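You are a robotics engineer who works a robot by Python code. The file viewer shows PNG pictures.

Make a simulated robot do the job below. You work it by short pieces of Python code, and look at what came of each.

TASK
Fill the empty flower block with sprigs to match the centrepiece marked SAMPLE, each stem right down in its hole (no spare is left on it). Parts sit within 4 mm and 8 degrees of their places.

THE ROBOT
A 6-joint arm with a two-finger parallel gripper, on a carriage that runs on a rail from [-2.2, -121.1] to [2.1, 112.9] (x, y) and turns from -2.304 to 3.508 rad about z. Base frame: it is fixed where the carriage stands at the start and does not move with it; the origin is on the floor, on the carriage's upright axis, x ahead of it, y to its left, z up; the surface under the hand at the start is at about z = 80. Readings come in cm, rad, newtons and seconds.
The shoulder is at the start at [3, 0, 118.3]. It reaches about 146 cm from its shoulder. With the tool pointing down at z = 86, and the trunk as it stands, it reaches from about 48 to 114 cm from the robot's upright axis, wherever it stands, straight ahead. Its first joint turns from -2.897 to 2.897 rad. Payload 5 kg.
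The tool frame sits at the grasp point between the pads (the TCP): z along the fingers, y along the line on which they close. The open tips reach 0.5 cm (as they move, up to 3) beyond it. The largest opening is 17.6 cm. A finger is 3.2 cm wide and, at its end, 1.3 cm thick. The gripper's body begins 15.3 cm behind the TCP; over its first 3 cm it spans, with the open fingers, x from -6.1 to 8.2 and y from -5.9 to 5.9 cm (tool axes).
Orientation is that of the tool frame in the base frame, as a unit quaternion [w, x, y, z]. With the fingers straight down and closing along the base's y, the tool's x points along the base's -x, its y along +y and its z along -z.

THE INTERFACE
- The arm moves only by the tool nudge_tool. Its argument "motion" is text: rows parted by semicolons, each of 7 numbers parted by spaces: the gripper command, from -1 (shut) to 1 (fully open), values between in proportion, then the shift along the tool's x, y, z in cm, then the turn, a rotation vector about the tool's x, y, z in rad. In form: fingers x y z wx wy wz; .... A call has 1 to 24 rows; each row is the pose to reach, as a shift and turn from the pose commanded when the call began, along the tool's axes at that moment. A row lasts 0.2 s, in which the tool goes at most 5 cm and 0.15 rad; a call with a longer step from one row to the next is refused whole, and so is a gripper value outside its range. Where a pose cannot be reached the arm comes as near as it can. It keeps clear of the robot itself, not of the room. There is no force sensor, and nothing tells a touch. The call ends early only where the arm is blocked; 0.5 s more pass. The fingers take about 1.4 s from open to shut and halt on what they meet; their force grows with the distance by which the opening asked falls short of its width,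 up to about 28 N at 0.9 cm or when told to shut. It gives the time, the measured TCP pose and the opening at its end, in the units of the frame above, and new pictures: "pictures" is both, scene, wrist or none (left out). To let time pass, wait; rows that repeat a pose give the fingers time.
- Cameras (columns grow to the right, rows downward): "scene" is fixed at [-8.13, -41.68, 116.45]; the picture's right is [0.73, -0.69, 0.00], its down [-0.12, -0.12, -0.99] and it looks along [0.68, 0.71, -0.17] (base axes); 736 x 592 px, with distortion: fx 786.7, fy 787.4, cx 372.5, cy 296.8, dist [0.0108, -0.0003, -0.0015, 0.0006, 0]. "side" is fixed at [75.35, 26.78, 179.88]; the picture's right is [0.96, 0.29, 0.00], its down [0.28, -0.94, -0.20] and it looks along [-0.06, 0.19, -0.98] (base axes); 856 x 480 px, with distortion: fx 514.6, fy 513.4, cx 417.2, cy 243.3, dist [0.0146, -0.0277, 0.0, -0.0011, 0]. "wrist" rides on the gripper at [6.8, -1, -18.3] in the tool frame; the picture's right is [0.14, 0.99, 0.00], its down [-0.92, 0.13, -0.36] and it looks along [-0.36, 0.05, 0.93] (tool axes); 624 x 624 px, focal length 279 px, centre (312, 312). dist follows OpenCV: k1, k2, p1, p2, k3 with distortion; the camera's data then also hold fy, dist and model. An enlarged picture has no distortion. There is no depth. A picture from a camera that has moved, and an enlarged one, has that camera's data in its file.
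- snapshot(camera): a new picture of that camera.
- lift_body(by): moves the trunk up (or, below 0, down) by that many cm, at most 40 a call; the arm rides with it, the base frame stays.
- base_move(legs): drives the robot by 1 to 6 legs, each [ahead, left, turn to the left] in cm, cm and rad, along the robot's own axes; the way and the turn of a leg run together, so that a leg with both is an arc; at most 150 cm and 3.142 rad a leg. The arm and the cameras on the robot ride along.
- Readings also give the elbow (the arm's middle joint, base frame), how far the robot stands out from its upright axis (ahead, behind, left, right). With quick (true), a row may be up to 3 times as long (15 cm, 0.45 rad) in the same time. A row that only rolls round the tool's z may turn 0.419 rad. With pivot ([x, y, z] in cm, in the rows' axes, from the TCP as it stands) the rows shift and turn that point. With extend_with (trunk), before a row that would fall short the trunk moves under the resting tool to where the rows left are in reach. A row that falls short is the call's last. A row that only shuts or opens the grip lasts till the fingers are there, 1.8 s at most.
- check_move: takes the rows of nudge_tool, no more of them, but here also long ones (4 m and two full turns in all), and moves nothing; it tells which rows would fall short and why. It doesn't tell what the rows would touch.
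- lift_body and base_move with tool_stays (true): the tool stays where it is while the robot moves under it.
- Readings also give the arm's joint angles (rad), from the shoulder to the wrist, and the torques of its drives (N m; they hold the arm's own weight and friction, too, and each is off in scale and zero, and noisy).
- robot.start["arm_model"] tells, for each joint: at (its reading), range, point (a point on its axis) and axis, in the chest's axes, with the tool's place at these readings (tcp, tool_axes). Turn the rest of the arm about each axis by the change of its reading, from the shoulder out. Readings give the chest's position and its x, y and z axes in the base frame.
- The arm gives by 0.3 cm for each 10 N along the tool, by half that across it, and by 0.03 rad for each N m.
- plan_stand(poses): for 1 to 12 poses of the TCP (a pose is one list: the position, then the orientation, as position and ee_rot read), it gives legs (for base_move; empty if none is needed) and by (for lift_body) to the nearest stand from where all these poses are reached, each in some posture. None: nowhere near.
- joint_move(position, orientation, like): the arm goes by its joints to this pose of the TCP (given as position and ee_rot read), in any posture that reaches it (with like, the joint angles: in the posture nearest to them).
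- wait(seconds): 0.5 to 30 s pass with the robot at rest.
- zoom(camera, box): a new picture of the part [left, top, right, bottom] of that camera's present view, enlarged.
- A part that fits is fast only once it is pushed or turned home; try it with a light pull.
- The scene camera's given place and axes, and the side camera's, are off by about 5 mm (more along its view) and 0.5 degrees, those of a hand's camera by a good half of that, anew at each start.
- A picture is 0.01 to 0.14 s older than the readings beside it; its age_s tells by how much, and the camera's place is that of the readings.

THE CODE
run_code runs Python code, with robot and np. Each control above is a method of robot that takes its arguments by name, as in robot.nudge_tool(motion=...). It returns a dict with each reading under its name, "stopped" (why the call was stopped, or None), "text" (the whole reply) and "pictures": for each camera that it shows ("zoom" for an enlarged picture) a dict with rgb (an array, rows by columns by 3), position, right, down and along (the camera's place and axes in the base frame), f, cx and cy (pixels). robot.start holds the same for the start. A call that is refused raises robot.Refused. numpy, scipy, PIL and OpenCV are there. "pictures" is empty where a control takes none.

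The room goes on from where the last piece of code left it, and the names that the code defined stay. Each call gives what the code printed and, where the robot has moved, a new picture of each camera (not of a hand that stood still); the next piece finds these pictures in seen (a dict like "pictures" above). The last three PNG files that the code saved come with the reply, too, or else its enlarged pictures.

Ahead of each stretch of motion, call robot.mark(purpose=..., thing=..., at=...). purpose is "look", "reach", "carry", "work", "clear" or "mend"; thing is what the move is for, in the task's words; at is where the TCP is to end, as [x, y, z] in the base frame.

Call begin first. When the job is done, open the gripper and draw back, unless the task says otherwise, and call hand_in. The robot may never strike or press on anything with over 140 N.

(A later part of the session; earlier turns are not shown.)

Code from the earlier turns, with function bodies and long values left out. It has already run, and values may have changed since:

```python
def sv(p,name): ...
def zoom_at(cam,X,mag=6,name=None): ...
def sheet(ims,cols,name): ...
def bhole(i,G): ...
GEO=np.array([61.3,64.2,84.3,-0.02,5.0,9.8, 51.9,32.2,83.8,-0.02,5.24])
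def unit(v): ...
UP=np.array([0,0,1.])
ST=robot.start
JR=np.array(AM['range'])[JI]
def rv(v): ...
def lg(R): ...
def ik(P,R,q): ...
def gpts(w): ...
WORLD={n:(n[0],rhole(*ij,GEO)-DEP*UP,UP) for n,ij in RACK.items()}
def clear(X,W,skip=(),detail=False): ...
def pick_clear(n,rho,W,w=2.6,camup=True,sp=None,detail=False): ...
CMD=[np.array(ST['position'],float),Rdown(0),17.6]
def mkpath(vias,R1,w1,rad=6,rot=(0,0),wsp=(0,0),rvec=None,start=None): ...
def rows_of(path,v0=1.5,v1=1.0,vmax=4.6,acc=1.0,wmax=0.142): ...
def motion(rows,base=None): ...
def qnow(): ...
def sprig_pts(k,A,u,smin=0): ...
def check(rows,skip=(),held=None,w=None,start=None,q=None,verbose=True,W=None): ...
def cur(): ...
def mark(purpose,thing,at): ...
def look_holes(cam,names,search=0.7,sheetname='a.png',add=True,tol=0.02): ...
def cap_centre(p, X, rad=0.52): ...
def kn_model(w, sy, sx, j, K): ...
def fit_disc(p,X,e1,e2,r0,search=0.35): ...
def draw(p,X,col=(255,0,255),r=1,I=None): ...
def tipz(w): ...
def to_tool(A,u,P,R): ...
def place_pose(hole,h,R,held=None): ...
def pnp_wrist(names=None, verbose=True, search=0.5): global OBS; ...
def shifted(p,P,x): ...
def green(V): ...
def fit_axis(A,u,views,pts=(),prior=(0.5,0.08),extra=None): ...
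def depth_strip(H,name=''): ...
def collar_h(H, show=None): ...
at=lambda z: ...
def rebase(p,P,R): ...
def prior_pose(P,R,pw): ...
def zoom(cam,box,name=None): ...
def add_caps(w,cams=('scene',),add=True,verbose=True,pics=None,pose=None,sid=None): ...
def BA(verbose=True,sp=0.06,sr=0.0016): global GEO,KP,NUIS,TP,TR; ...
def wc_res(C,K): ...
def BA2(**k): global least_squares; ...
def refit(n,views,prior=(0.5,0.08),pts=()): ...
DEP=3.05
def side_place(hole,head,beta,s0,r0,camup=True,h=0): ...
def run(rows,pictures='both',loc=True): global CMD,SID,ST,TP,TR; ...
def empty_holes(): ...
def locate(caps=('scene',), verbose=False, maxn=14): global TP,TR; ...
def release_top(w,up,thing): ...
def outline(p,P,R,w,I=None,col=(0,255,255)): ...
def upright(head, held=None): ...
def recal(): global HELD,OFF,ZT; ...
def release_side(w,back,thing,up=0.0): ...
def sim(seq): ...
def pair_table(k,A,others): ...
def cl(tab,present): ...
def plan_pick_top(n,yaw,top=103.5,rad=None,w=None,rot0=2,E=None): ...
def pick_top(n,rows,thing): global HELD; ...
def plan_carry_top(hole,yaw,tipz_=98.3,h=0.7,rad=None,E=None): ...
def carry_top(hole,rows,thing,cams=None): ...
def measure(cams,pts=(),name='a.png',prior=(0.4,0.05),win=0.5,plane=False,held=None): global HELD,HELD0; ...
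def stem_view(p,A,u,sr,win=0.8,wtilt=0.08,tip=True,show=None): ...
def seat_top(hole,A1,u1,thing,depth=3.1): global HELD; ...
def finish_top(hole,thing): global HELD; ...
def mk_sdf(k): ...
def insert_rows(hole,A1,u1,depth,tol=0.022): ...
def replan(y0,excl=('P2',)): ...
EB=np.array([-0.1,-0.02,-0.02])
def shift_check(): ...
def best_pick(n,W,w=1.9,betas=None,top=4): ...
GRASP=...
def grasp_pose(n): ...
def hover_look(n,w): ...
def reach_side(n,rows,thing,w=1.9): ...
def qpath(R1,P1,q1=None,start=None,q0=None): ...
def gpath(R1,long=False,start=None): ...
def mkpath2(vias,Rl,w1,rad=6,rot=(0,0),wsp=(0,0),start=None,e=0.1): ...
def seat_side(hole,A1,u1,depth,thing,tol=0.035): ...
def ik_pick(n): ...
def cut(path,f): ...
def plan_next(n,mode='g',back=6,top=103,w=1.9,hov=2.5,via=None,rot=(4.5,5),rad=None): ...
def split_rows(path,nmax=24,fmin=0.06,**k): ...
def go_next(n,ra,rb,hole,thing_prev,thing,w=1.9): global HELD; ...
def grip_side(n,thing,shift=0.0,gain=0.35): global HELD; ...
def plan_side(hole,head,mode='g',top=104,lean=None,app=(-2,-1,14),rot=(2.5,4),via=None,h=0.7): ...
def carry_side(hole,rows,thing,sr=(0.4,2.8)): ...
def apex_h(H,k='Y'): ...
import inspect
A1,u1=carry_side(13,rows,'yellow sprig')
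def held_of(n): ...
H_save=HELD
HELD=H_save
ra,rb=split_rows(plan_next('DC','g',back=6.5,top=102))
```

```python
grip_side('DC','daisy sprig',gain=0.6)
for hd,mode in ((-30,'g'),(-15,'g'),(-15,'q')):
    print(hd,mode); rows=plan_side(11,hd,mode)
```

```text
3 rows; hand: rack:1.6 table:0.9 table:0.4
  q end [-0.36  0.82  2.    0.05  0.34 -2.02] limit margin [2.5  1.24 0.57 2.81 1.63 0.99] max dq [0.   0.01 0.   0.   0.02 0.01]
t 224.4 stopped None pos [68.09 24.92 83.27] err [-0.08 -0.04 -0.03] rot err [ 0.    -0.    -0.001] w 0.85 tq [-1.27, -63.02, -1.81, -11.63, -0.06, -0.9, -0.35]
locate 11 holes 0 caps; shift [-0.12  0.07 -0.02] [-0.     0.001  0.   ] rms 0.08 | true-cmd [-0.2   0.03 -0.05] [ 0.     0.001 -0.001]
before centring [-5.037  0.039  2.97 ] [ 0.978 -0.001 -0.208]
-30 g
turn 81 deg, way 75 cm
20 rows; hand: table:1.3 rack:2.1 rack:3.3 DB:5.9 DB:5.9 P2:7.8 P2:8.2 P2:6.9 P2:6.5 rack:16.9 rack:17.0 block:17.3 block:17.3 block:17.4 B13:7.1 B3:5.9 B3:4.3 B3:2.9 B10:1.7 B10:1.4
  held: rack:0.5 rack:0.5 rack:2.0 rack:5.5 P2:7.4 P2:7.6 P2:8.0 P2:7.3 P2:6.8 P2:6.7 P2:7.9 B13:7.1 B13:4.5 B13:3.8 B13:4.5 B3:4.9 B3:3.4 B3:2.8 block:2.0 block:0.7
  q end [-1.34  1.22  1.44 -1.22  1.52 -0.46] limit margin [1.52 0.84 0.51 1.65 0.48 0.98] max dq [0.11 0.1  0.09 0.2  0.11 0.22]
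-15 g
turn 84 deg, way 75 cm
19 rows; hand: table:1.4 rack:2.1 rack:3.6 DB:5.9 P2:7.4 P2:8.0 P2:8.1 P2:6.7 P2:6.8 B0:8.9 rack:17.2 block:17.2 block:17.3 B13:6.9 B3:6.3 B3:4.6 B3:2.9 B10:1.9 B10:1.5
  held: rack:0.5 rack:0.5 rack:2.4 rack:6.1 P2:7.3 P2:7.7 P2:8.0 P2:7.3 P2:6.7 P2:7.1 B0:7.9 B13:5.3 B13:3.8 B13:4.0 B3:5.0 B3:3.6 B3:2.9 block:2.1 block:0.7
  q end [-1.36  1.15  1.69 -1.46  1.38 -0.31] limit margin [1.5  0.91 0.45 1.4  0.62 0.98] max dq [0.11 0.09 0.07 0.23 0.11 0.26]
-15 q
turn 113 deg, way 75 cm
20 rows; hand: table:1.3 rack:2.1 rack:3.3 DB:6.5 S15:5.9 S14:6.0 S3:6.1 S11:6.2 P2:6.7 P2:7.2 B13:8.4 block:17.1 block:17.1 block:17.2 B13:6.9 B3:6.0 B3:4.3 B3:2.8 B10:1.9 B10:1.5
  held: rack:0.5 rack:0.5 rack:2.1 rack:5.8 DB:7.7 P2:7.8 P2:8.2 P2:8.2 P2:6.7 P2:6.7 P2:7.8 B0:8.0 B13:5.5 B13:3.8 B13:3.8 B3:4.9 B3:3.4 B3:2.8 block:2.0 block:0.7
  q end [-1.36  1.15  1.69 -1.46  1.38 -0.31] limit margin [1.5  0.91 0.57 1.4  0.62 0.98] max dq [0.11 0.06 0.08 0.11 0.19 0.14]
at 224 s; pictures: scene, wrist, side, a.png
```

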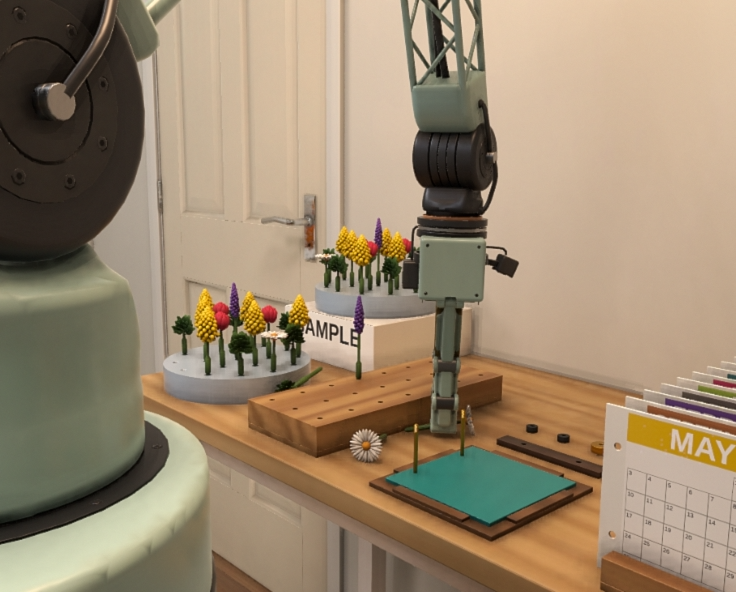

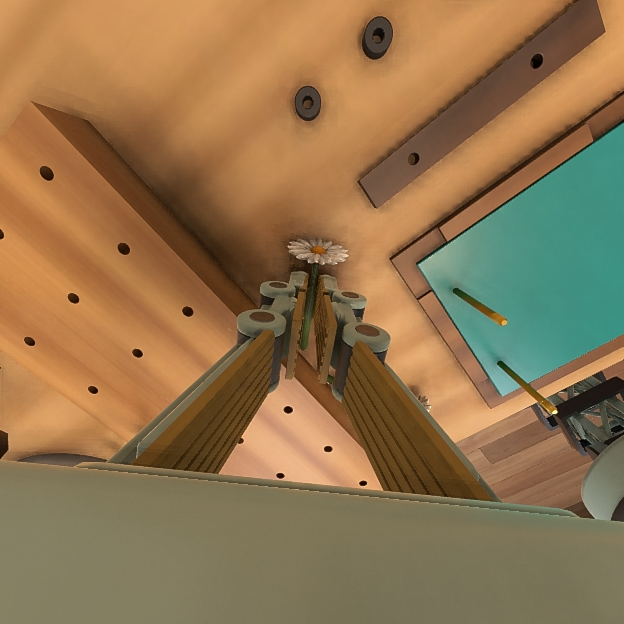

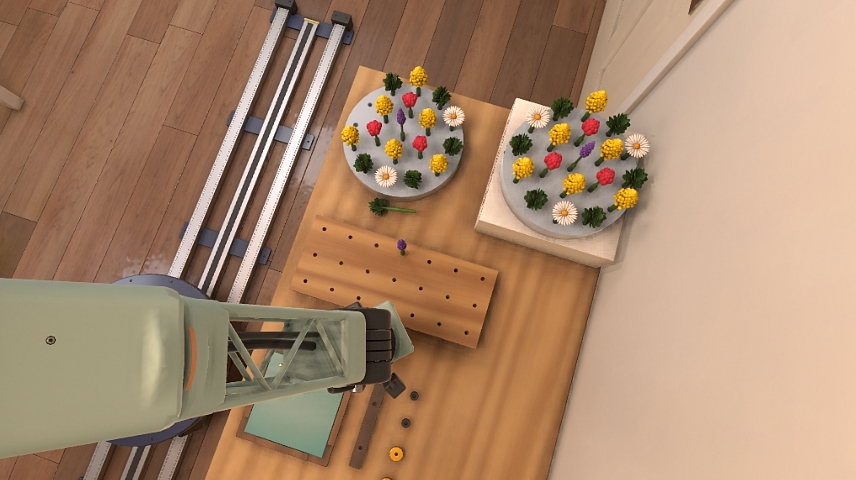

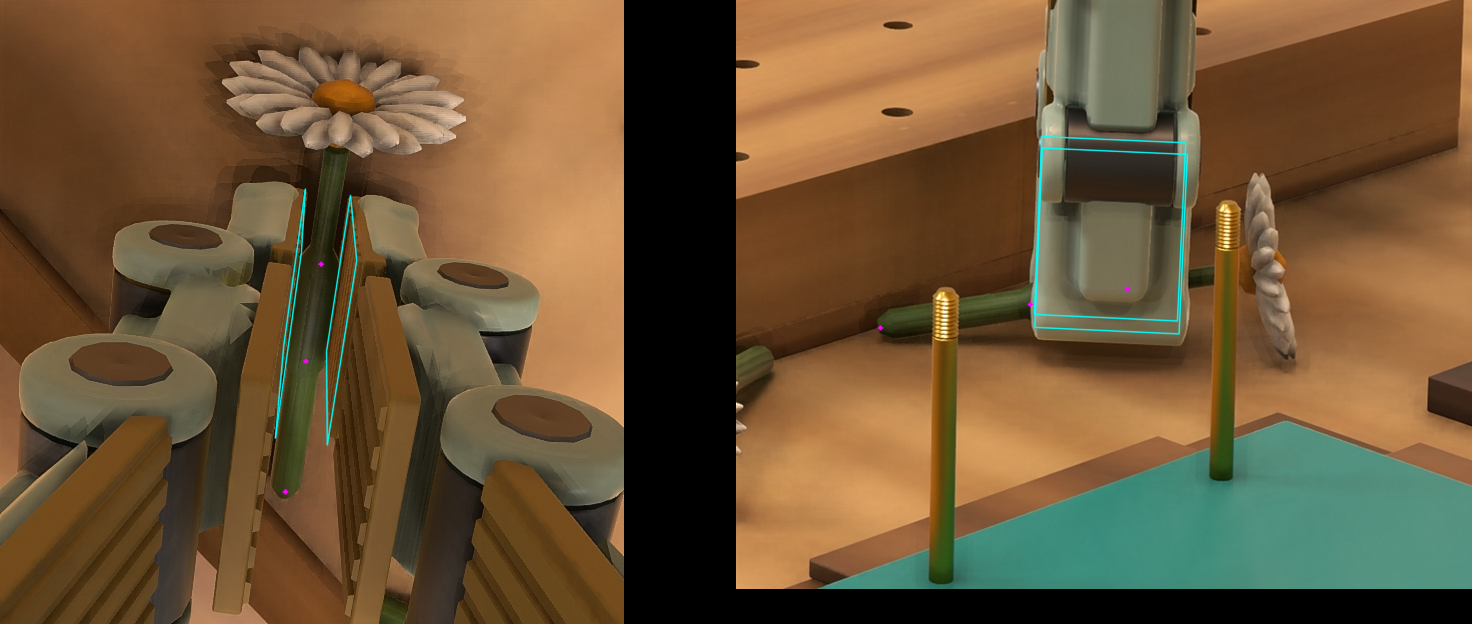

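```python
rows=plan_side(11,-25,'g',lean=np.array((-1.,-2.5)),top=103.5)
```

```text
turn 82 deg, way 76 cm
20 rows; hand: table:1.3 rack:2.4 rack:3.8 DB:5.9 DB:5.9 P2:7.8 P2:8.4 P2:7.9 P2:7.4 P2:7.8 B13:8.7 B13:8.5 block:17.1 block:17.2 B13:7.0 B3:6.0 B3:4.4 B3:3.0 B10:1.8 B10:1.4
  held: rack:0.6 rack:0.8 rack:2.3 rack:5.8 DB:7.7 P2:7.7 P2:7.9 P2:8.0 P2:7.5 P2:7.2 P2:7.9 B13:7.3 B13:4.5 B13:3.7 B13:4.3 B3:4.9 B3:3.4 B3:2.9 block:2.0 block:0.7
  q end [-1.35  1.19  1.53 -1.29  1.47 -0.42] limit margin [1.51 0.87 0.45 1.57 0.53 0.98] max dq [0.11 0.09 0.09 0.21 0.11 0.24]
at 224 s; pictures: none, as the robot has not moved
```

```python
A1,u1=carry_side(11,rows,'daisy sprig')
```

```text
t 228.9 stopped None pos [51.4  69.35 90.02] err [-0.   -0.26 -0.24] rot err [-0.001 -0.006  0.   ] w 0.85 tq [-0.71, -76.77, -1.44, -13.42, -1.62, 2.22, -0.19]
locate 14 holes 4 caps; shift [ 0.05 -0.02  0.02] [-0.001 -0.    -0.003] rms 0.14 | true-cmd [ 0.05 -0.28 -0.22] [-0.002 -0.006 -0.002]
   scene off -0.02 slope 0.009 shift 0.00 tip -0.02 score 4.59
   wrist off 0.01 slope -0.000 shift -0.01 tip -0.02 score 4.48
   fit resid [ 0.1 -0.   0.2  0.1 -0.1 -0.3  0.1  0.1]
   tip [53.135 68.533 84.51 ] axis [0.001 0.    1.   ] in hand (array([-5.047,  0.011,  2.941]), array([ 0.98 , -0.002, -0.201]))
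miss [ 0.15  -0.269  0.512]
at 229 s; pictures: scene, wrist, side, b.png, a.png
```

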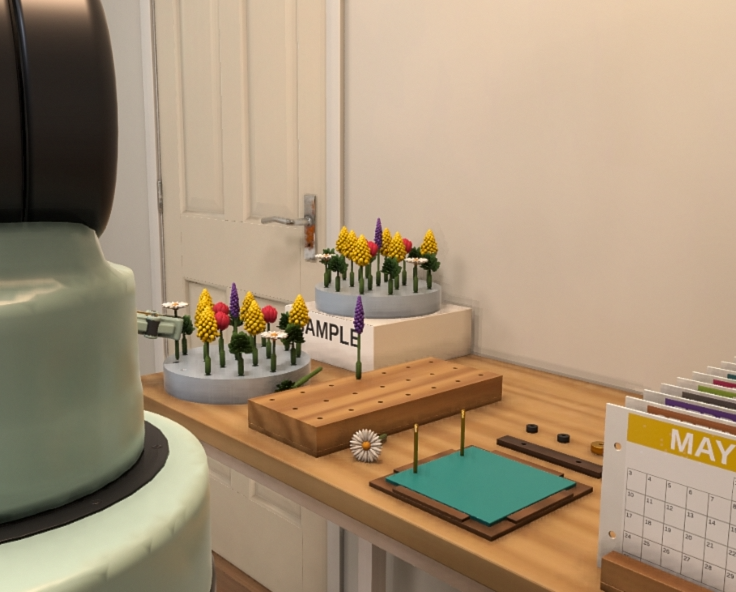

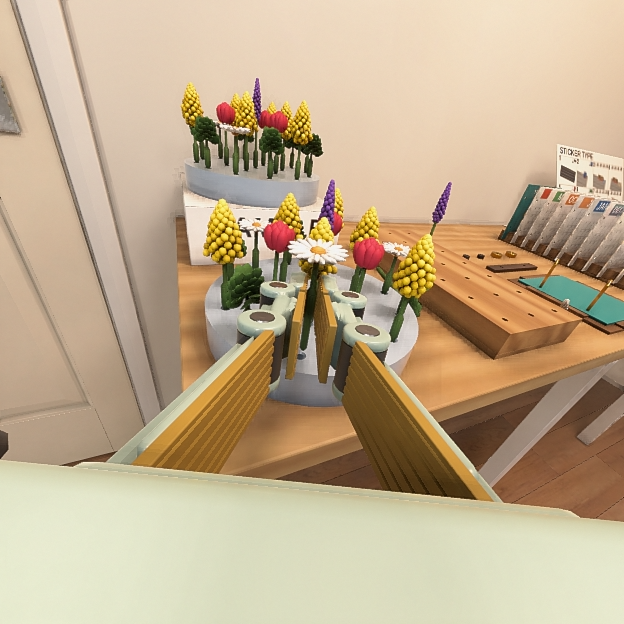

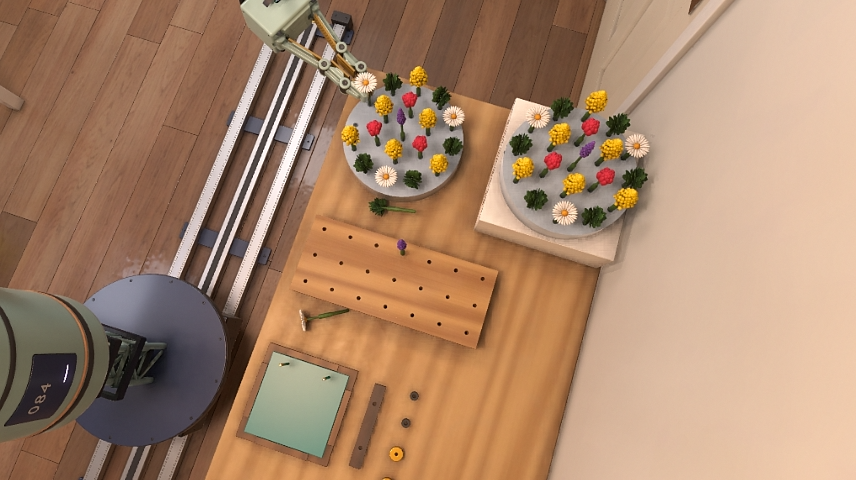

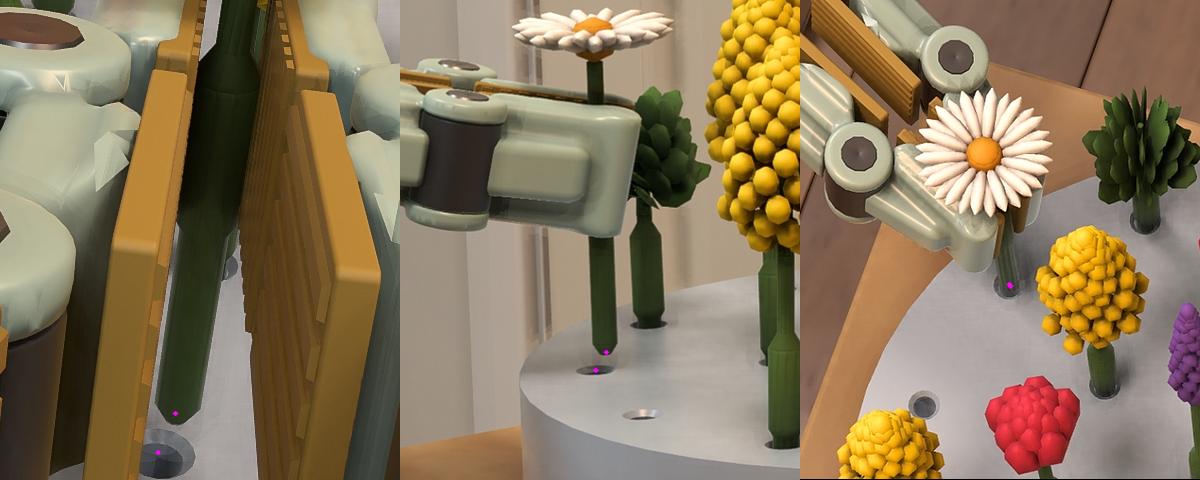

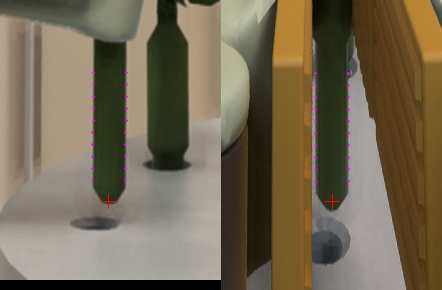

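```python
seat_side(11,A1,u1,3.0,'daisy sprig')
WORLD['B11']=('D',bhole(11,GEO)-DEP*UP,UP)
k,A,u=WORLD['GA']; print(A,u)
ims=[]
for c in ('side','scene'):
    p=zoom_at(c,A+5*u,6); ims.append(draw(p,np.array([A+s*u for s in (0,3.2,5.7)]),r=2))
sheet(ims,2,'a.png')
```

```text
7 rows; hand: B10:1.4 B10:1.3 B10:1.3 B10:1.2 B10:1.1 block:1.0 block:0.6
  q end [-1.35  1.24  1.5  -1.29  1.46 -0.4 ] limit margin [1.51 0.82 1.04 1.57 0.54 2.58] max dq [0.   0.01 0.01 0.   0.   0.01]
t 230.5 stopped None pos [51.2  69.64 86.7 ] err [-0.1  -0.16 -0.05] rot err [ 0.002 -0.001  0.002] w 0.85 tq [-0.23, -78.29, -1.44, -12.5, -1.17, 1.97, -0.24]
[67.889 50.353 84.123] [-0.952 -0.083 -0.294]
at 231 s; pictures: scene, wrist, side, b.png, a.png
```

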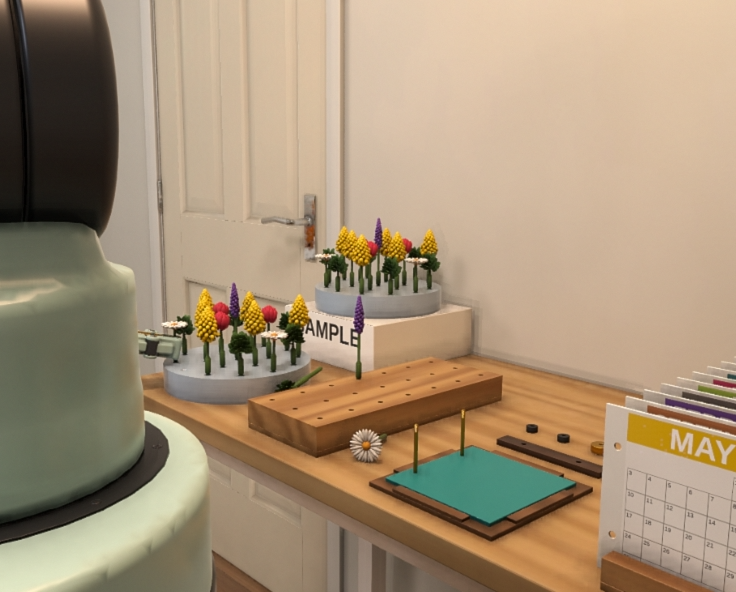

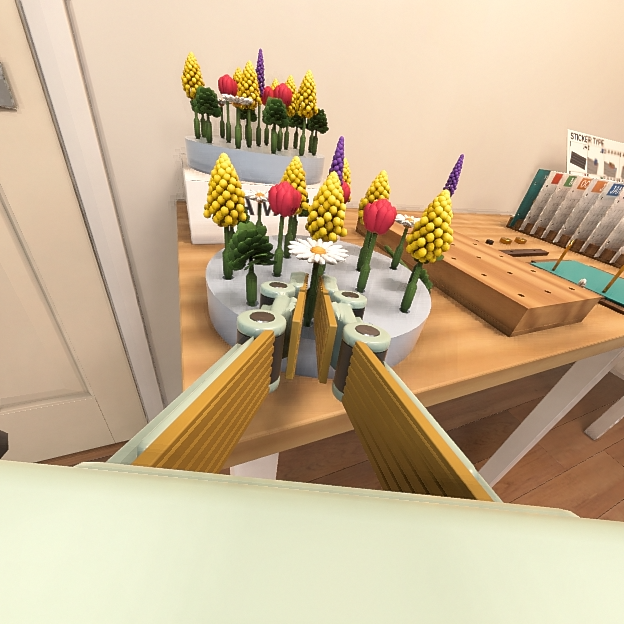

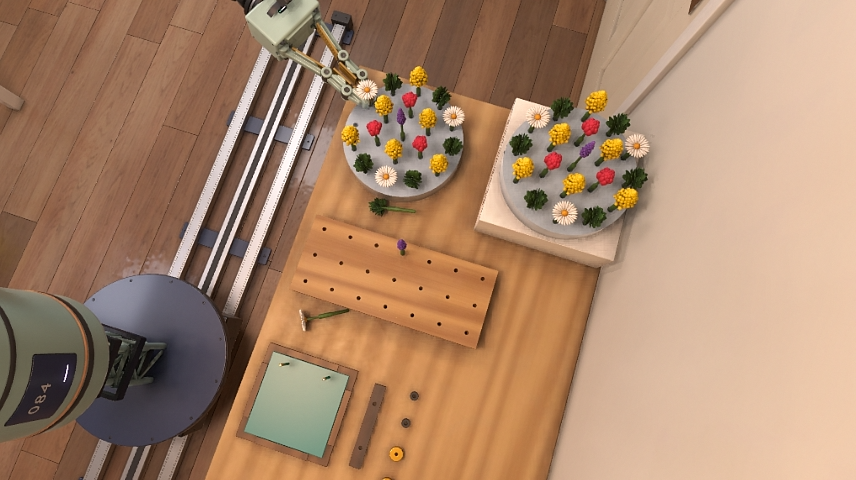

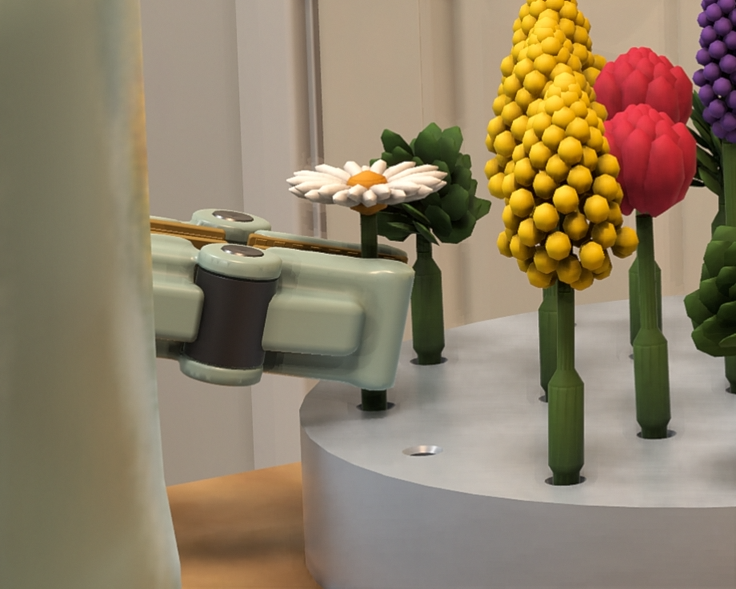

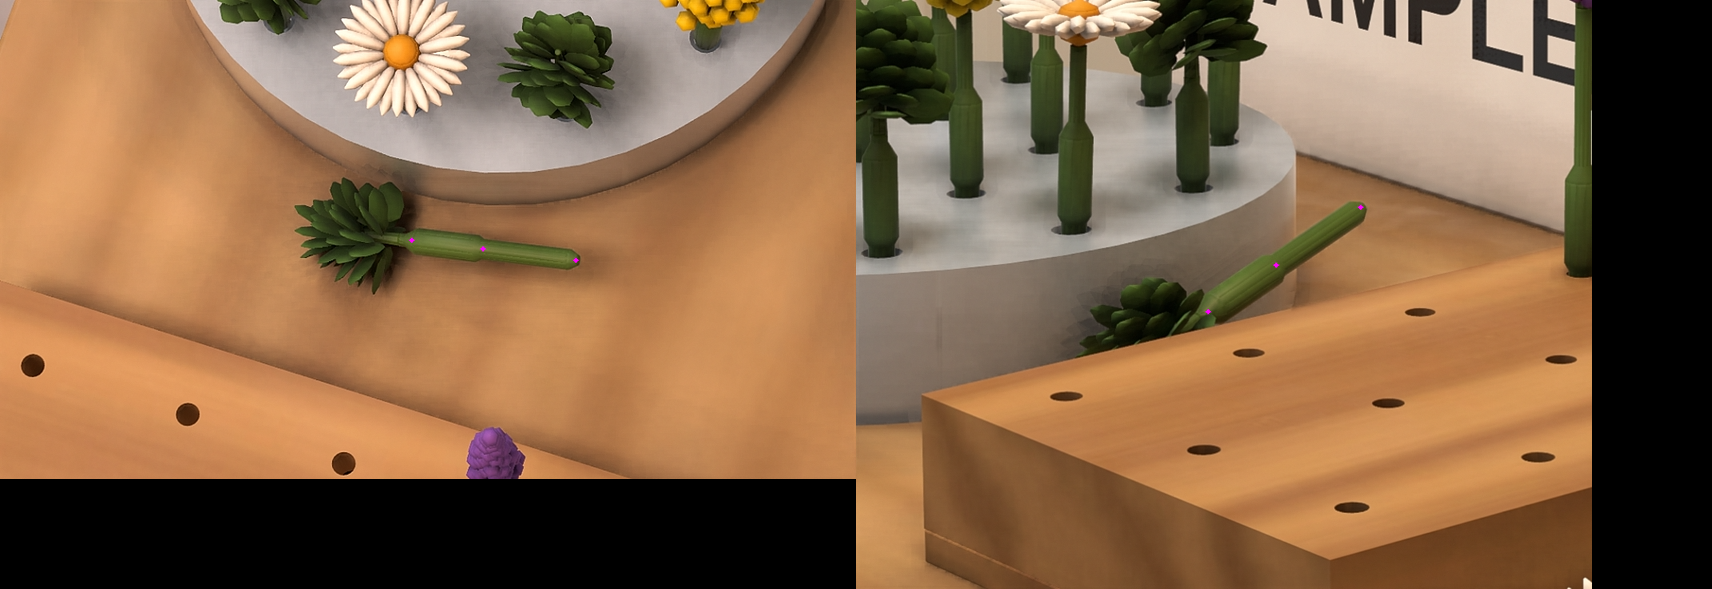

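```python
for rho in (-20,-24,-27,-30,-34,-38,-42):
    for sp in ((88,2.75,0.65),(88,2.75,0.45)):
        print(rho,sp,pick_clear('GA',rho,WORLD,1.5,sp=sp,detail=True)[:4])
Pk,Rk=grasp_pose('GA'); print(Pk,Rk.round(2))
```

```text
-20 (88, 2.75, 0.65) [('block', 0.1), ('table', 1.02), ('rack', 1.02), ('B15', 1.03)]
-20 (88, 2.75, 0.45) [('block', 0.17), ('B15', 1.01), ('rack', 1.03), ('table', 1.2)]
-24 (88, 2.75, 0.65) [('block', 0.11), ('rack', 0.82), ('table', 0.94), ('B15', 1.37)]
-24 (88, 2.75, 0.45) [('block', 0.19), ('rack', 0.76), ('table', 1.11), ('B15', 1.32)]
-27 (88, 2.75, 0.65) [('block', 0.13), ('rack', 0.64), ('table', 0.89), ('B15', 1.6)]
-27 (88, 2.75, 0.45) [('block', 0.22), ('rack', 0.63), ('table', 1.06), ('B15', 1.6)]
-30 (88, 2.75, 0.65) [('block', 0.16), ('rack', 0.5), ('table', 0.83), ('B15', 1.88)]
-30 (88, 2.75, 0.45) [('block', 0.26), ('rack', 0.43), ('table', 1.0), ('B15', 1.91)]
-34 (88, 2.75, 0.65) [('rack', 0.12), ('block', 0.2), ('table', 0.77), ('B15', 2.0)]
-34 (88, 2.75, 0.45) [('rack', 0.26), ('block', 0.31), ('table', 0.93), ('B15', 2.08)]
-38 (88, 2.75, 0.65) [('rack', -0.06), ('block', 0.25), ('table', 0.72), ('B15', 2.04)]
-38 (88, 2.75, 0.45) [('rack', -0.12), ('block', 0.37), ('table', 0.87), ('B15', 2.14)]
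-42 (88, 2.75, 0.65) [('rack', -0.4), ('block', 0.31), ('table', 0.67), ('B15', 2.08)]
-42 (88, 2.75, 0.45) [('rack', -0.29), ('block', 0.44), ('table', 0.81), ('B15', 2.2)]
[63.229 49.06  84.472] [[-0.94 -0.21  0.26]
 [-0.07  0.88  0.48]
 [-0.32  0.43 -0.84]]
at 231 s; pictures: none, as the robot has not moved
```

```python
GRASP['GA']=(-28,88,2.75,0.55)
print(JR)
for mode in 'glq':
    print('==',mode)
    try:
        ra,rb=split_rows(plan_next('GA',mode,back=6.5,top=102,w=1.5)); print(len(ra),len(rb)); check(ra+rb,skip=('GA',),start=(CMD[0],CMD[1],2.0))
    except Exception as e: print('fail',e)
```

```text
[[-2.862  2.862]
 [-1.466  2.059]
 [ 0.035  2.566]
 [-2.862  2.862]
 [-2.007  2.007]
 [-3.002  3.002]]
== g
turn 175 deg, way 65 cm
3 24
27 rows; hand: B11:0.4 B11:1.2 B11:2.0 B11:3.4 B11:4.2 B11:5.2 B11:6.5 B11:7.6 B0:7.8 B13:7.6 B13:6.3 B13:5.0 B13:4.4 B13:4.4 B13:4.9 B13:6.1 B13:7.8 B0:8.1 B0:8.0 P2:7.8 P2:6.8 P2:5.4 P2:4.6 P2:4.1 rack:2.4 rack:2.0 rack:1.4
  q end [-0.55  0.8   2.21  2.46  0.48 -2.05] limit margin [1.45 0.82 0.29 0.4  0.5  0.95] max dq [0.07 0.07 0.07 0.87 0.13 0.8 ]
== l
turn 185 deg, way 65 cm
4 24
28 rows; hand: B11:0.4 B11:1.2 B11:2.0 B11:3.5 B11:4.1 B11:5.5 B15:6.0 B15:6.2 B5:6.4 B5:6.6 B5:6.9 B13:5.6 B13:4.8 B13:4.7 B13:5.2 B13:5.7 B13:6.8 B0:8.1 P2:8.0 P2:7.9 P2:7.7 P2:6.7 P2:5.4 P2:4.6 P2:4.1 rack:2.3 rack:2.0 rack:1.4
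  q end [-0.55  0.8   2.21 -3.82  0.48 -2.05] limit margin [ 1.42  0.82 -0.08 -1.03  0.31  0.95] max dq [0.1  0.05 0.11 0.18 0.16 0.15]
== q
turn 225 deg, way 65 cm
9 24
33 rows; hand: B11:0.4 block:1.2 B11:1.8 B11:3.3 B11:4.0 B11:4.5 B11:5.2 B11:6.1 B11:6.8 B11:7.5 B0:7.8 B13:7.0 B13:6.0 B13:5.3 B13:4.9 B13:4.6 B13:4.5 B13:4.8 B13:5.5 S11:5.9 S15:5.9 S15:5.9 S15:5.9 S14:6.0 S14:6.0 S13:6.1 DB:5.9 P2:5.4 P2:4.7 P2:4.1 rack:2.4 rack:2.0 rack:1.4
  q end [-0.55  0.8   2.21  2.46  0.48 -2.05] limit margin [1.45 0.82 0.28 0.4  0.13 0.95] max dq [0.07 0.05 0.1  0.29 0.1  0.14]
at 231 s; pictures: none, as the robot has not moved
```

```python
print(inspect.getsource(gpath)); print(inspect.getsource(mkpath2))
def blend(Ra,Rb,al):
    n=120; ia=np.linspace(0,len(Ra)-1,n).round().astype(int); ib=np.linspace(0,len(Rb)-1,n).round().astype(int)
    return [rv(al*lg(Rb[j]@Ra[i].T))@Ra[i] for i,j in zip(ia,ib)]
def plan_next2(n,al,back=6.5,top=102,w=1.5,hov=2.5,rot=(4.5,5),via=None):
    P,R,_=CMD; st=(P,R,2.0); Pk,Rk=grasp_pose(n); Ph=Pk-Rk[:,2]*hov-EB
    Rl=blend(gpath(Rk),qpath(Rk,Ph,ik_pick(n)),al)
    B=P-R[:,2]*back; up=Pk-Rk[:,2]*(top-Pk[2])/-Rk[2,2]
    return mkpath2([B,np.r_[B[:2],top]]+(via or [])+[up,Ph],Rl,w,rad=[(2.5,4),(8,12)]+[8]*len(via or [])+[(12,9)],rot=rot,start=st,wsp=(6,10))
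for al in (0.3,0.5,0.7):
    print('==',al); ra,rb=split_rows(plan_next2('GA',al)); print(len(ra),len(rb)); check(ra+rb,skip=('GA',),start=(CMD[0],CMD[1],2.0))
```

```text
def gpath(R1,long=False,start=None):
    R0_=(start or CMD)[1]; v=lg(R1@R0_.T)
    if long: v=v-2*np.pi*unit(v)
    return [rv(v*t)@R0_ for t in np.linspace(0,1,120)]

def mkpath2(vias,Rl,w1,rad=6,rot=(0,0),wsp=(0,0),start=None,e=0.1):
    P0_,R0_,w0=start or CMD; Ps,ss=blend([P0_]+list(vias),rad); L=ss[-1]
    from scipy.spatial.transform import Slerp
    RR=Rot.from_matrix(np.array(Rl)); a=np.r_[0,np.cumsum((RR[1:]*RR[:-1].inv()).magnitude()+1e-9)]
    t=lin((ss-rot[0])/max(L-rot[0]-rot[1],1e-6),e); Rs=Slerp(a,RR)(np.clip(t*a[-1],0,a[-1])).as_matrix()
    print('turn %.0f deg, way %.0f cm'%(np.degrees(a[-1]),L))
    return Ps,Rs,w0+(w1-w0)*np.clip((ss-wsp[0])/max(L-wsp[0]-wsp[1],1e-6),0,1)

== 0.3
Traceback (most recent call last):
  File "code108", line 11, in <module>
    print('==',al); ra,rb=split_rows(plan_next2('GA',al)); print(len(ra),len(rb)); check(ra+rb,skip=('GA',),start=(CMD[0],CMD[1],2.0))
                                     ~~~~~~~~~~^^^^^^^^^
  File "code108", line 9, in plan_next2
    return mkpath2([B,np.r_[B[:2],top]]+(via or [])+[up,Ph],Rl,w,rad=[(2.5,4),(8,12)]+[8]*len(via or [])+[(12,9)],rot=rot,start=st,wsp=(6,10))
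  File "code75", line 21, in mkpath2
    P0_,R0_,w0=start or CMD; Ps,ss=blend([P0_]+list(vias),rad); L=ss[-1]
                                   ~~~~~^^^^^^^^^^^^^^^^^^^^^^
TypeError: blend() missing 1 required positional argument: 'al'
at 231 s; pictures: none, as the robot has not moved
```

```python
import linecache,re
rblend=blend
found=[]
for k,v in list(linecache.cache.items()):
    if str(k).startswith('code') and len(v)>2:
        src=''.join(v[2])
        for m in re.finditer(r'^def blend\(.*?(?=^\S)',src+'\nX',re.S|re.M): found.append((k,m.group(0)))
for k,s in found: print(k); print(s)
```

```text
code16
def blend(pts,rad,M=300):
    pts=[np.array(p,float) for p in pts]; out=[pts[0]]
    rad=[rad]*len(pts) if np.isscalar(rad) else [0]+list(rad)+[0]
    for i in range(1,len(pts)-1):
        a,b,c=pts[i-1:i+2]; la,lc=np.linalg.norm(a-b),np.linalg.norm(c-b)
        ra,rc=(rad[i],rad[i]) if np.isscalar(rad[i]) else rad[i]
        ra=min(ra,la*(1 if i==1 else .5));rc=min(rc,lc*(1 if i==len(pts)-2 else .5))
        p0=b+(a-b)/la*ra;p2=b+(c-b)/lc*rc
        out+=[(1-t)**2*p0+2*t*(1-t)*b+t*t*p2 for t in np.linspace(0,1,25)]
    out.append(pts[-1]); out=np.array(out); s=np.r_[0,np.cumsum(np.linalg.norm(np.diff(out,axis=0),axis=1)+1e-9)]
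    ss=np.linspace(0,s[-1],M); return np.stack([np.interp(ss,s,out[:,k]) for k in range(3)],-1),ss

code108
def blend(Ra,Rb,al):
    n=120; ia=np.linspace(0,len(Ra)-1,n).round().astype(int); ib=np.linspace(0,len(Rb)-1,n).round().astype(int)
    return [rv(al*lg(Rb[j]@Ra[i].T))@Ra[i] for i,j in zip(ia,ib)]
at 231 s; pictures: none, as the robot has not moved
```

```python
exec(found[0][1],globals())
def plan_next2(n,al,back=6.5,top=102,w=1.5,hov=2.5,rot=(4.5,5),via=None):
    P,R,_=CMD; st=(P,R,2.0); Pk,Rk=grasp_pose(n); Ph=Pk-Rk[:,2]*hov-EB
    Rl=rblend(gpath(Rk),qpath(Rk,Ph,ik_pick(n)),al)
    B=P-R[:,2]*back; up=Pk-Rk[:,2]*(top-Pk[2])/-Rk[2,2]
    return mkpath2([B,np.r_[B[:2],top]]+(via or [])+[up,Ph],Rl,w,rad=[(2.5,4),(8,12)]+[8]*len(via or [])+[(12,9)],rot=rot,start=st,wsp=(6,10))
for al in (0.3,0.5,0.7):
    print('==',al); ra,rb=split_rows(plan_next2('GA',al)); print(len(ra),len(rb)); check(ra+rb,skip=('GA',),start=(CMD[0],CMD[1],2.0))
```

```text
== 0.3
turn 180 deg, way 65 cm
4 24
28 rows; hand: B11:0.4 block:1.1 B11:1.6 B11:2.9 B11:3.7 B11:4.5 B11:5.6 B11:6.7 B11:7.6 B0:7.9 B13:7.0 B13:5.7 B13:4.7 B13:4.5 B13:4.7 B13:5.5 B13:6.5 B13:8.0 B0:8.1 P2:7.9 P2:7.8 P2:6.9 P2:5.5 P2:4.6 P2:4.1 rack:2.4 rack:2.0 rack:1.4
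  q end [-0.55  0.8   2.21  2.46  0.48 -2.05] limit margin [1.45 0.82 0.29 0.4  0.46 0.95] max dq [0.06 0.06 0.08 0.5  0.11 0.4 ]
== 0.5
turn 189 deg, way 65 cm
5 24
29 rows; hand: B11:0.4 block:1.1 B11:1.6 B11:3.0 B11:3.9 B11:4.5 B11:5.5 B11:6.5 B11:7.4 B0:7.9 B13:7.1 B13:5.9 B13:4.8 B13:4.2 B13:4.2 B13:4.9 B13:6.1 S12:6.2 S12:6.2 S12:6.1 P2:7.9 P2:7.7 P2:6.8 P2:5.5 P2:4.7 P2:4.1 rack:2.3 rack:2.0 rack:1.4
  q end [-0.55  0.8   2.21  2.46  0.48 -2.05] limit margin [1.45 0.82 0.29 0.4  0.4  0.95] max dq [0.06 0.06 0.09 0.39 0.1  0.27]
== 0.7
turn 201 deg, way 65 cm
6 24
30 rows; hand: B11:0.4 block:1.2 B11:1.8 B11:3.3 B11:4.0 B11:4.7 B11:5.6 B11:6.5 B11:7.3 B0:7.8 B13:7.0 B13:6.0 B13:5.0 B13:4.3 B13:4.2 B13:4.4 B13:5.2 S11:5.9 S11:5.9 S13:6.1 S14:6.1 S13:6.1 S13:6.1 P2:6.5 P2:5.5 P2:4.7 P2:4.1 rack:2.4 rack:2.0 rack:1.4
  q end [-0.55  0.8   2.21  2.46  0.48 -2.05] limit margin [1.45 0.82 0.28 0.4  0.32 0.95] max dq [0.06 0.05 0.09 0.34 0.1  0.19]
at 231 s; pictures: none, as the robot has not moved
```

```python
ra,rb=split_rows(plan_next2('GA',0.6)); check(ra+rb,skip=('GA',),start=(CMD[0],CMD[1],2.0))
P,R,_=CMD; mark('clear','daisy sprig',ra[-1][0]); run([(P,R,2.0)]+ra); HELD=None
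c=collar_h(bhole(11,GEO)); print('depth',c); sv(zoom_at('scene',bhole(11,GEO)+4*UP,6),'b.png')
assert c[0][2]<-2.9
cm=robot.check_move(motion=motion(rb)); print(cm['text'])
```

```text
turn 195 deg, way 65 cm
29 rows; hand: B11:0.4 B11:1.2 B11:2.0 B11:3.5 B11:4.2 B11:5.0 B11:6.0 B11:6.9 B11:7.7 B13:7.7 B13:6.5 B13:5.4 B13:4.5 B13:4.1 B13:4.2 B13:5.0 S11:5.9 S11:5.9 S13:6.1 S13:6.1 S13:6.1 P2:7.7 P2:6.6 P2:5.5 P2:4.7 P2:4.1 rack:2.4 rack:2.0 rack:1.4
  q end [-0.55  0.8   2.21  2.46  0.48 -2.05] limit margin [1.45 0.82 0.28 0.4  0.36 0.95] max dq [0.06 0.05 0.09 0.36 0.1  0.23]
t 232.8 stopped None pos [45.31 72.04 94.59] err [-0.23 -0.44 -0.08] rot err [0.001 0.004 0.004] w 2.06 tq [-2.55, -79.69, -3.01, -16.14, -1.64, 1.6, -0.16]
depth (array([ 0.01,  0.  , -3.1 ]), np.float64(0.16))
every row is in reach
at 233 s; pictures: scene, wrist, side, b.png
```

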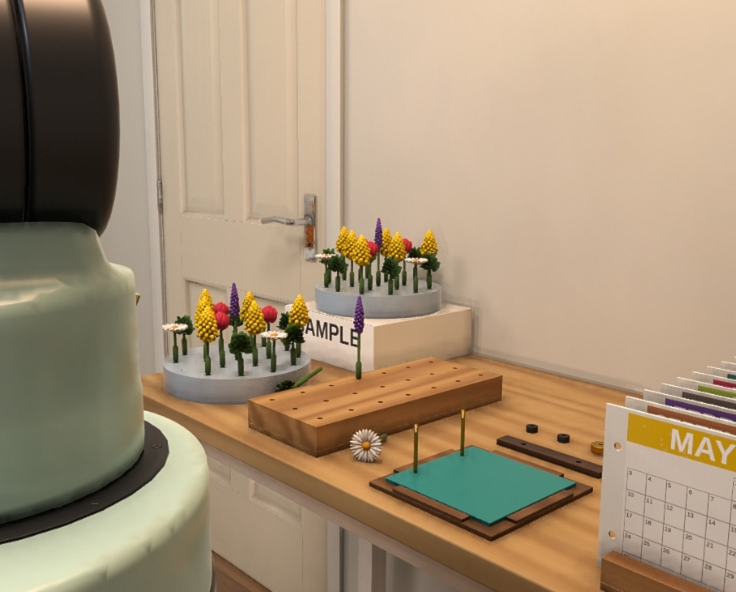

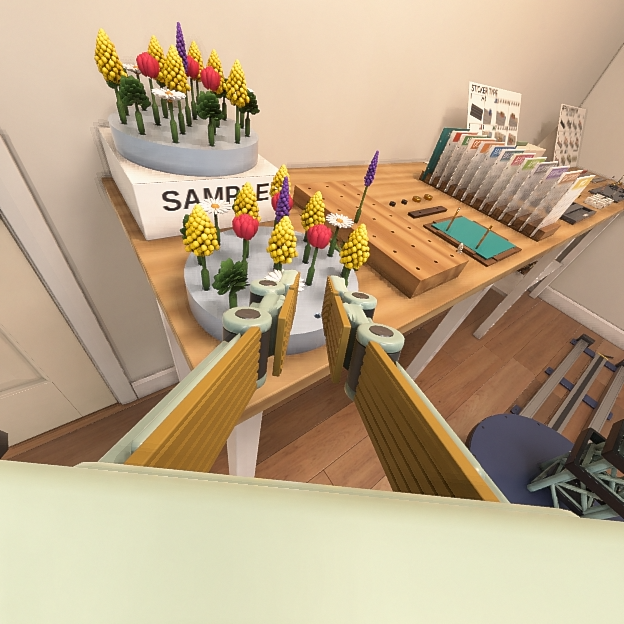

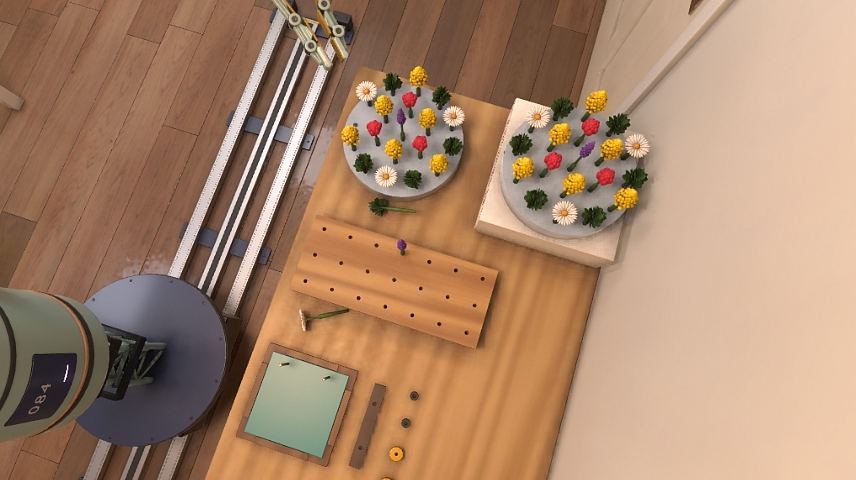

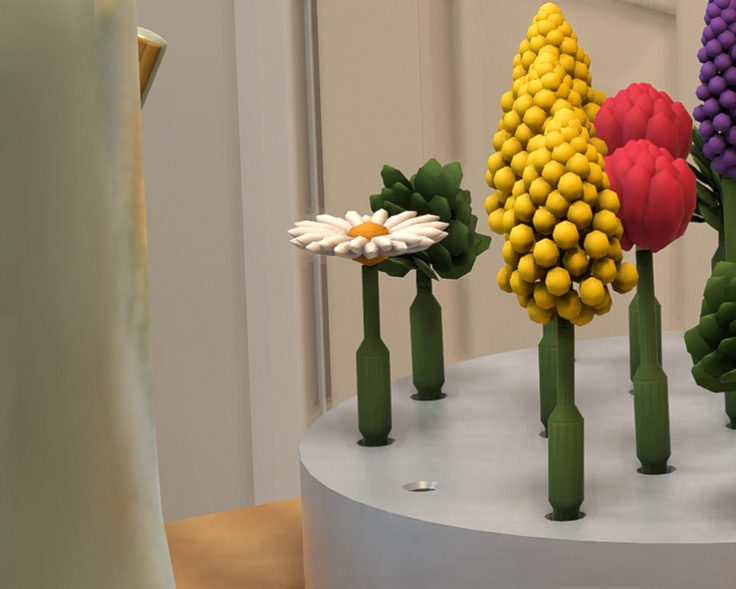

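```python
reach_side('GA',rb,'green sprig',1.5)
print(ST['joint angles'])
k,A,u=WORLD['GA']; sv(zoom_at('side',A+4*u,6),'b.png')
```

```text
t 238.2 stopped None pos [62.55 47.44 86.76] err [-0.13 -0.33  0.12] rot err [0.    0.003 0.001] w 1.6 tq [-1.42, -60.63, -2.02, -8.65, 0.0, 0.91, -0.26]
locate 11 holes 7 caps; shift [0.03 0.08 0.04] [0.    0.001 0.001] rms 0.26 | true-cmd [-0.11 -0.25  0.16] [0.001 0.004 0.002]
[-0.545, 0.794, 0.0, 2.218, 2.45, 0.478, -2.04]
at 238 s; pictures: scene, wrist, side, a.png, b.png
```

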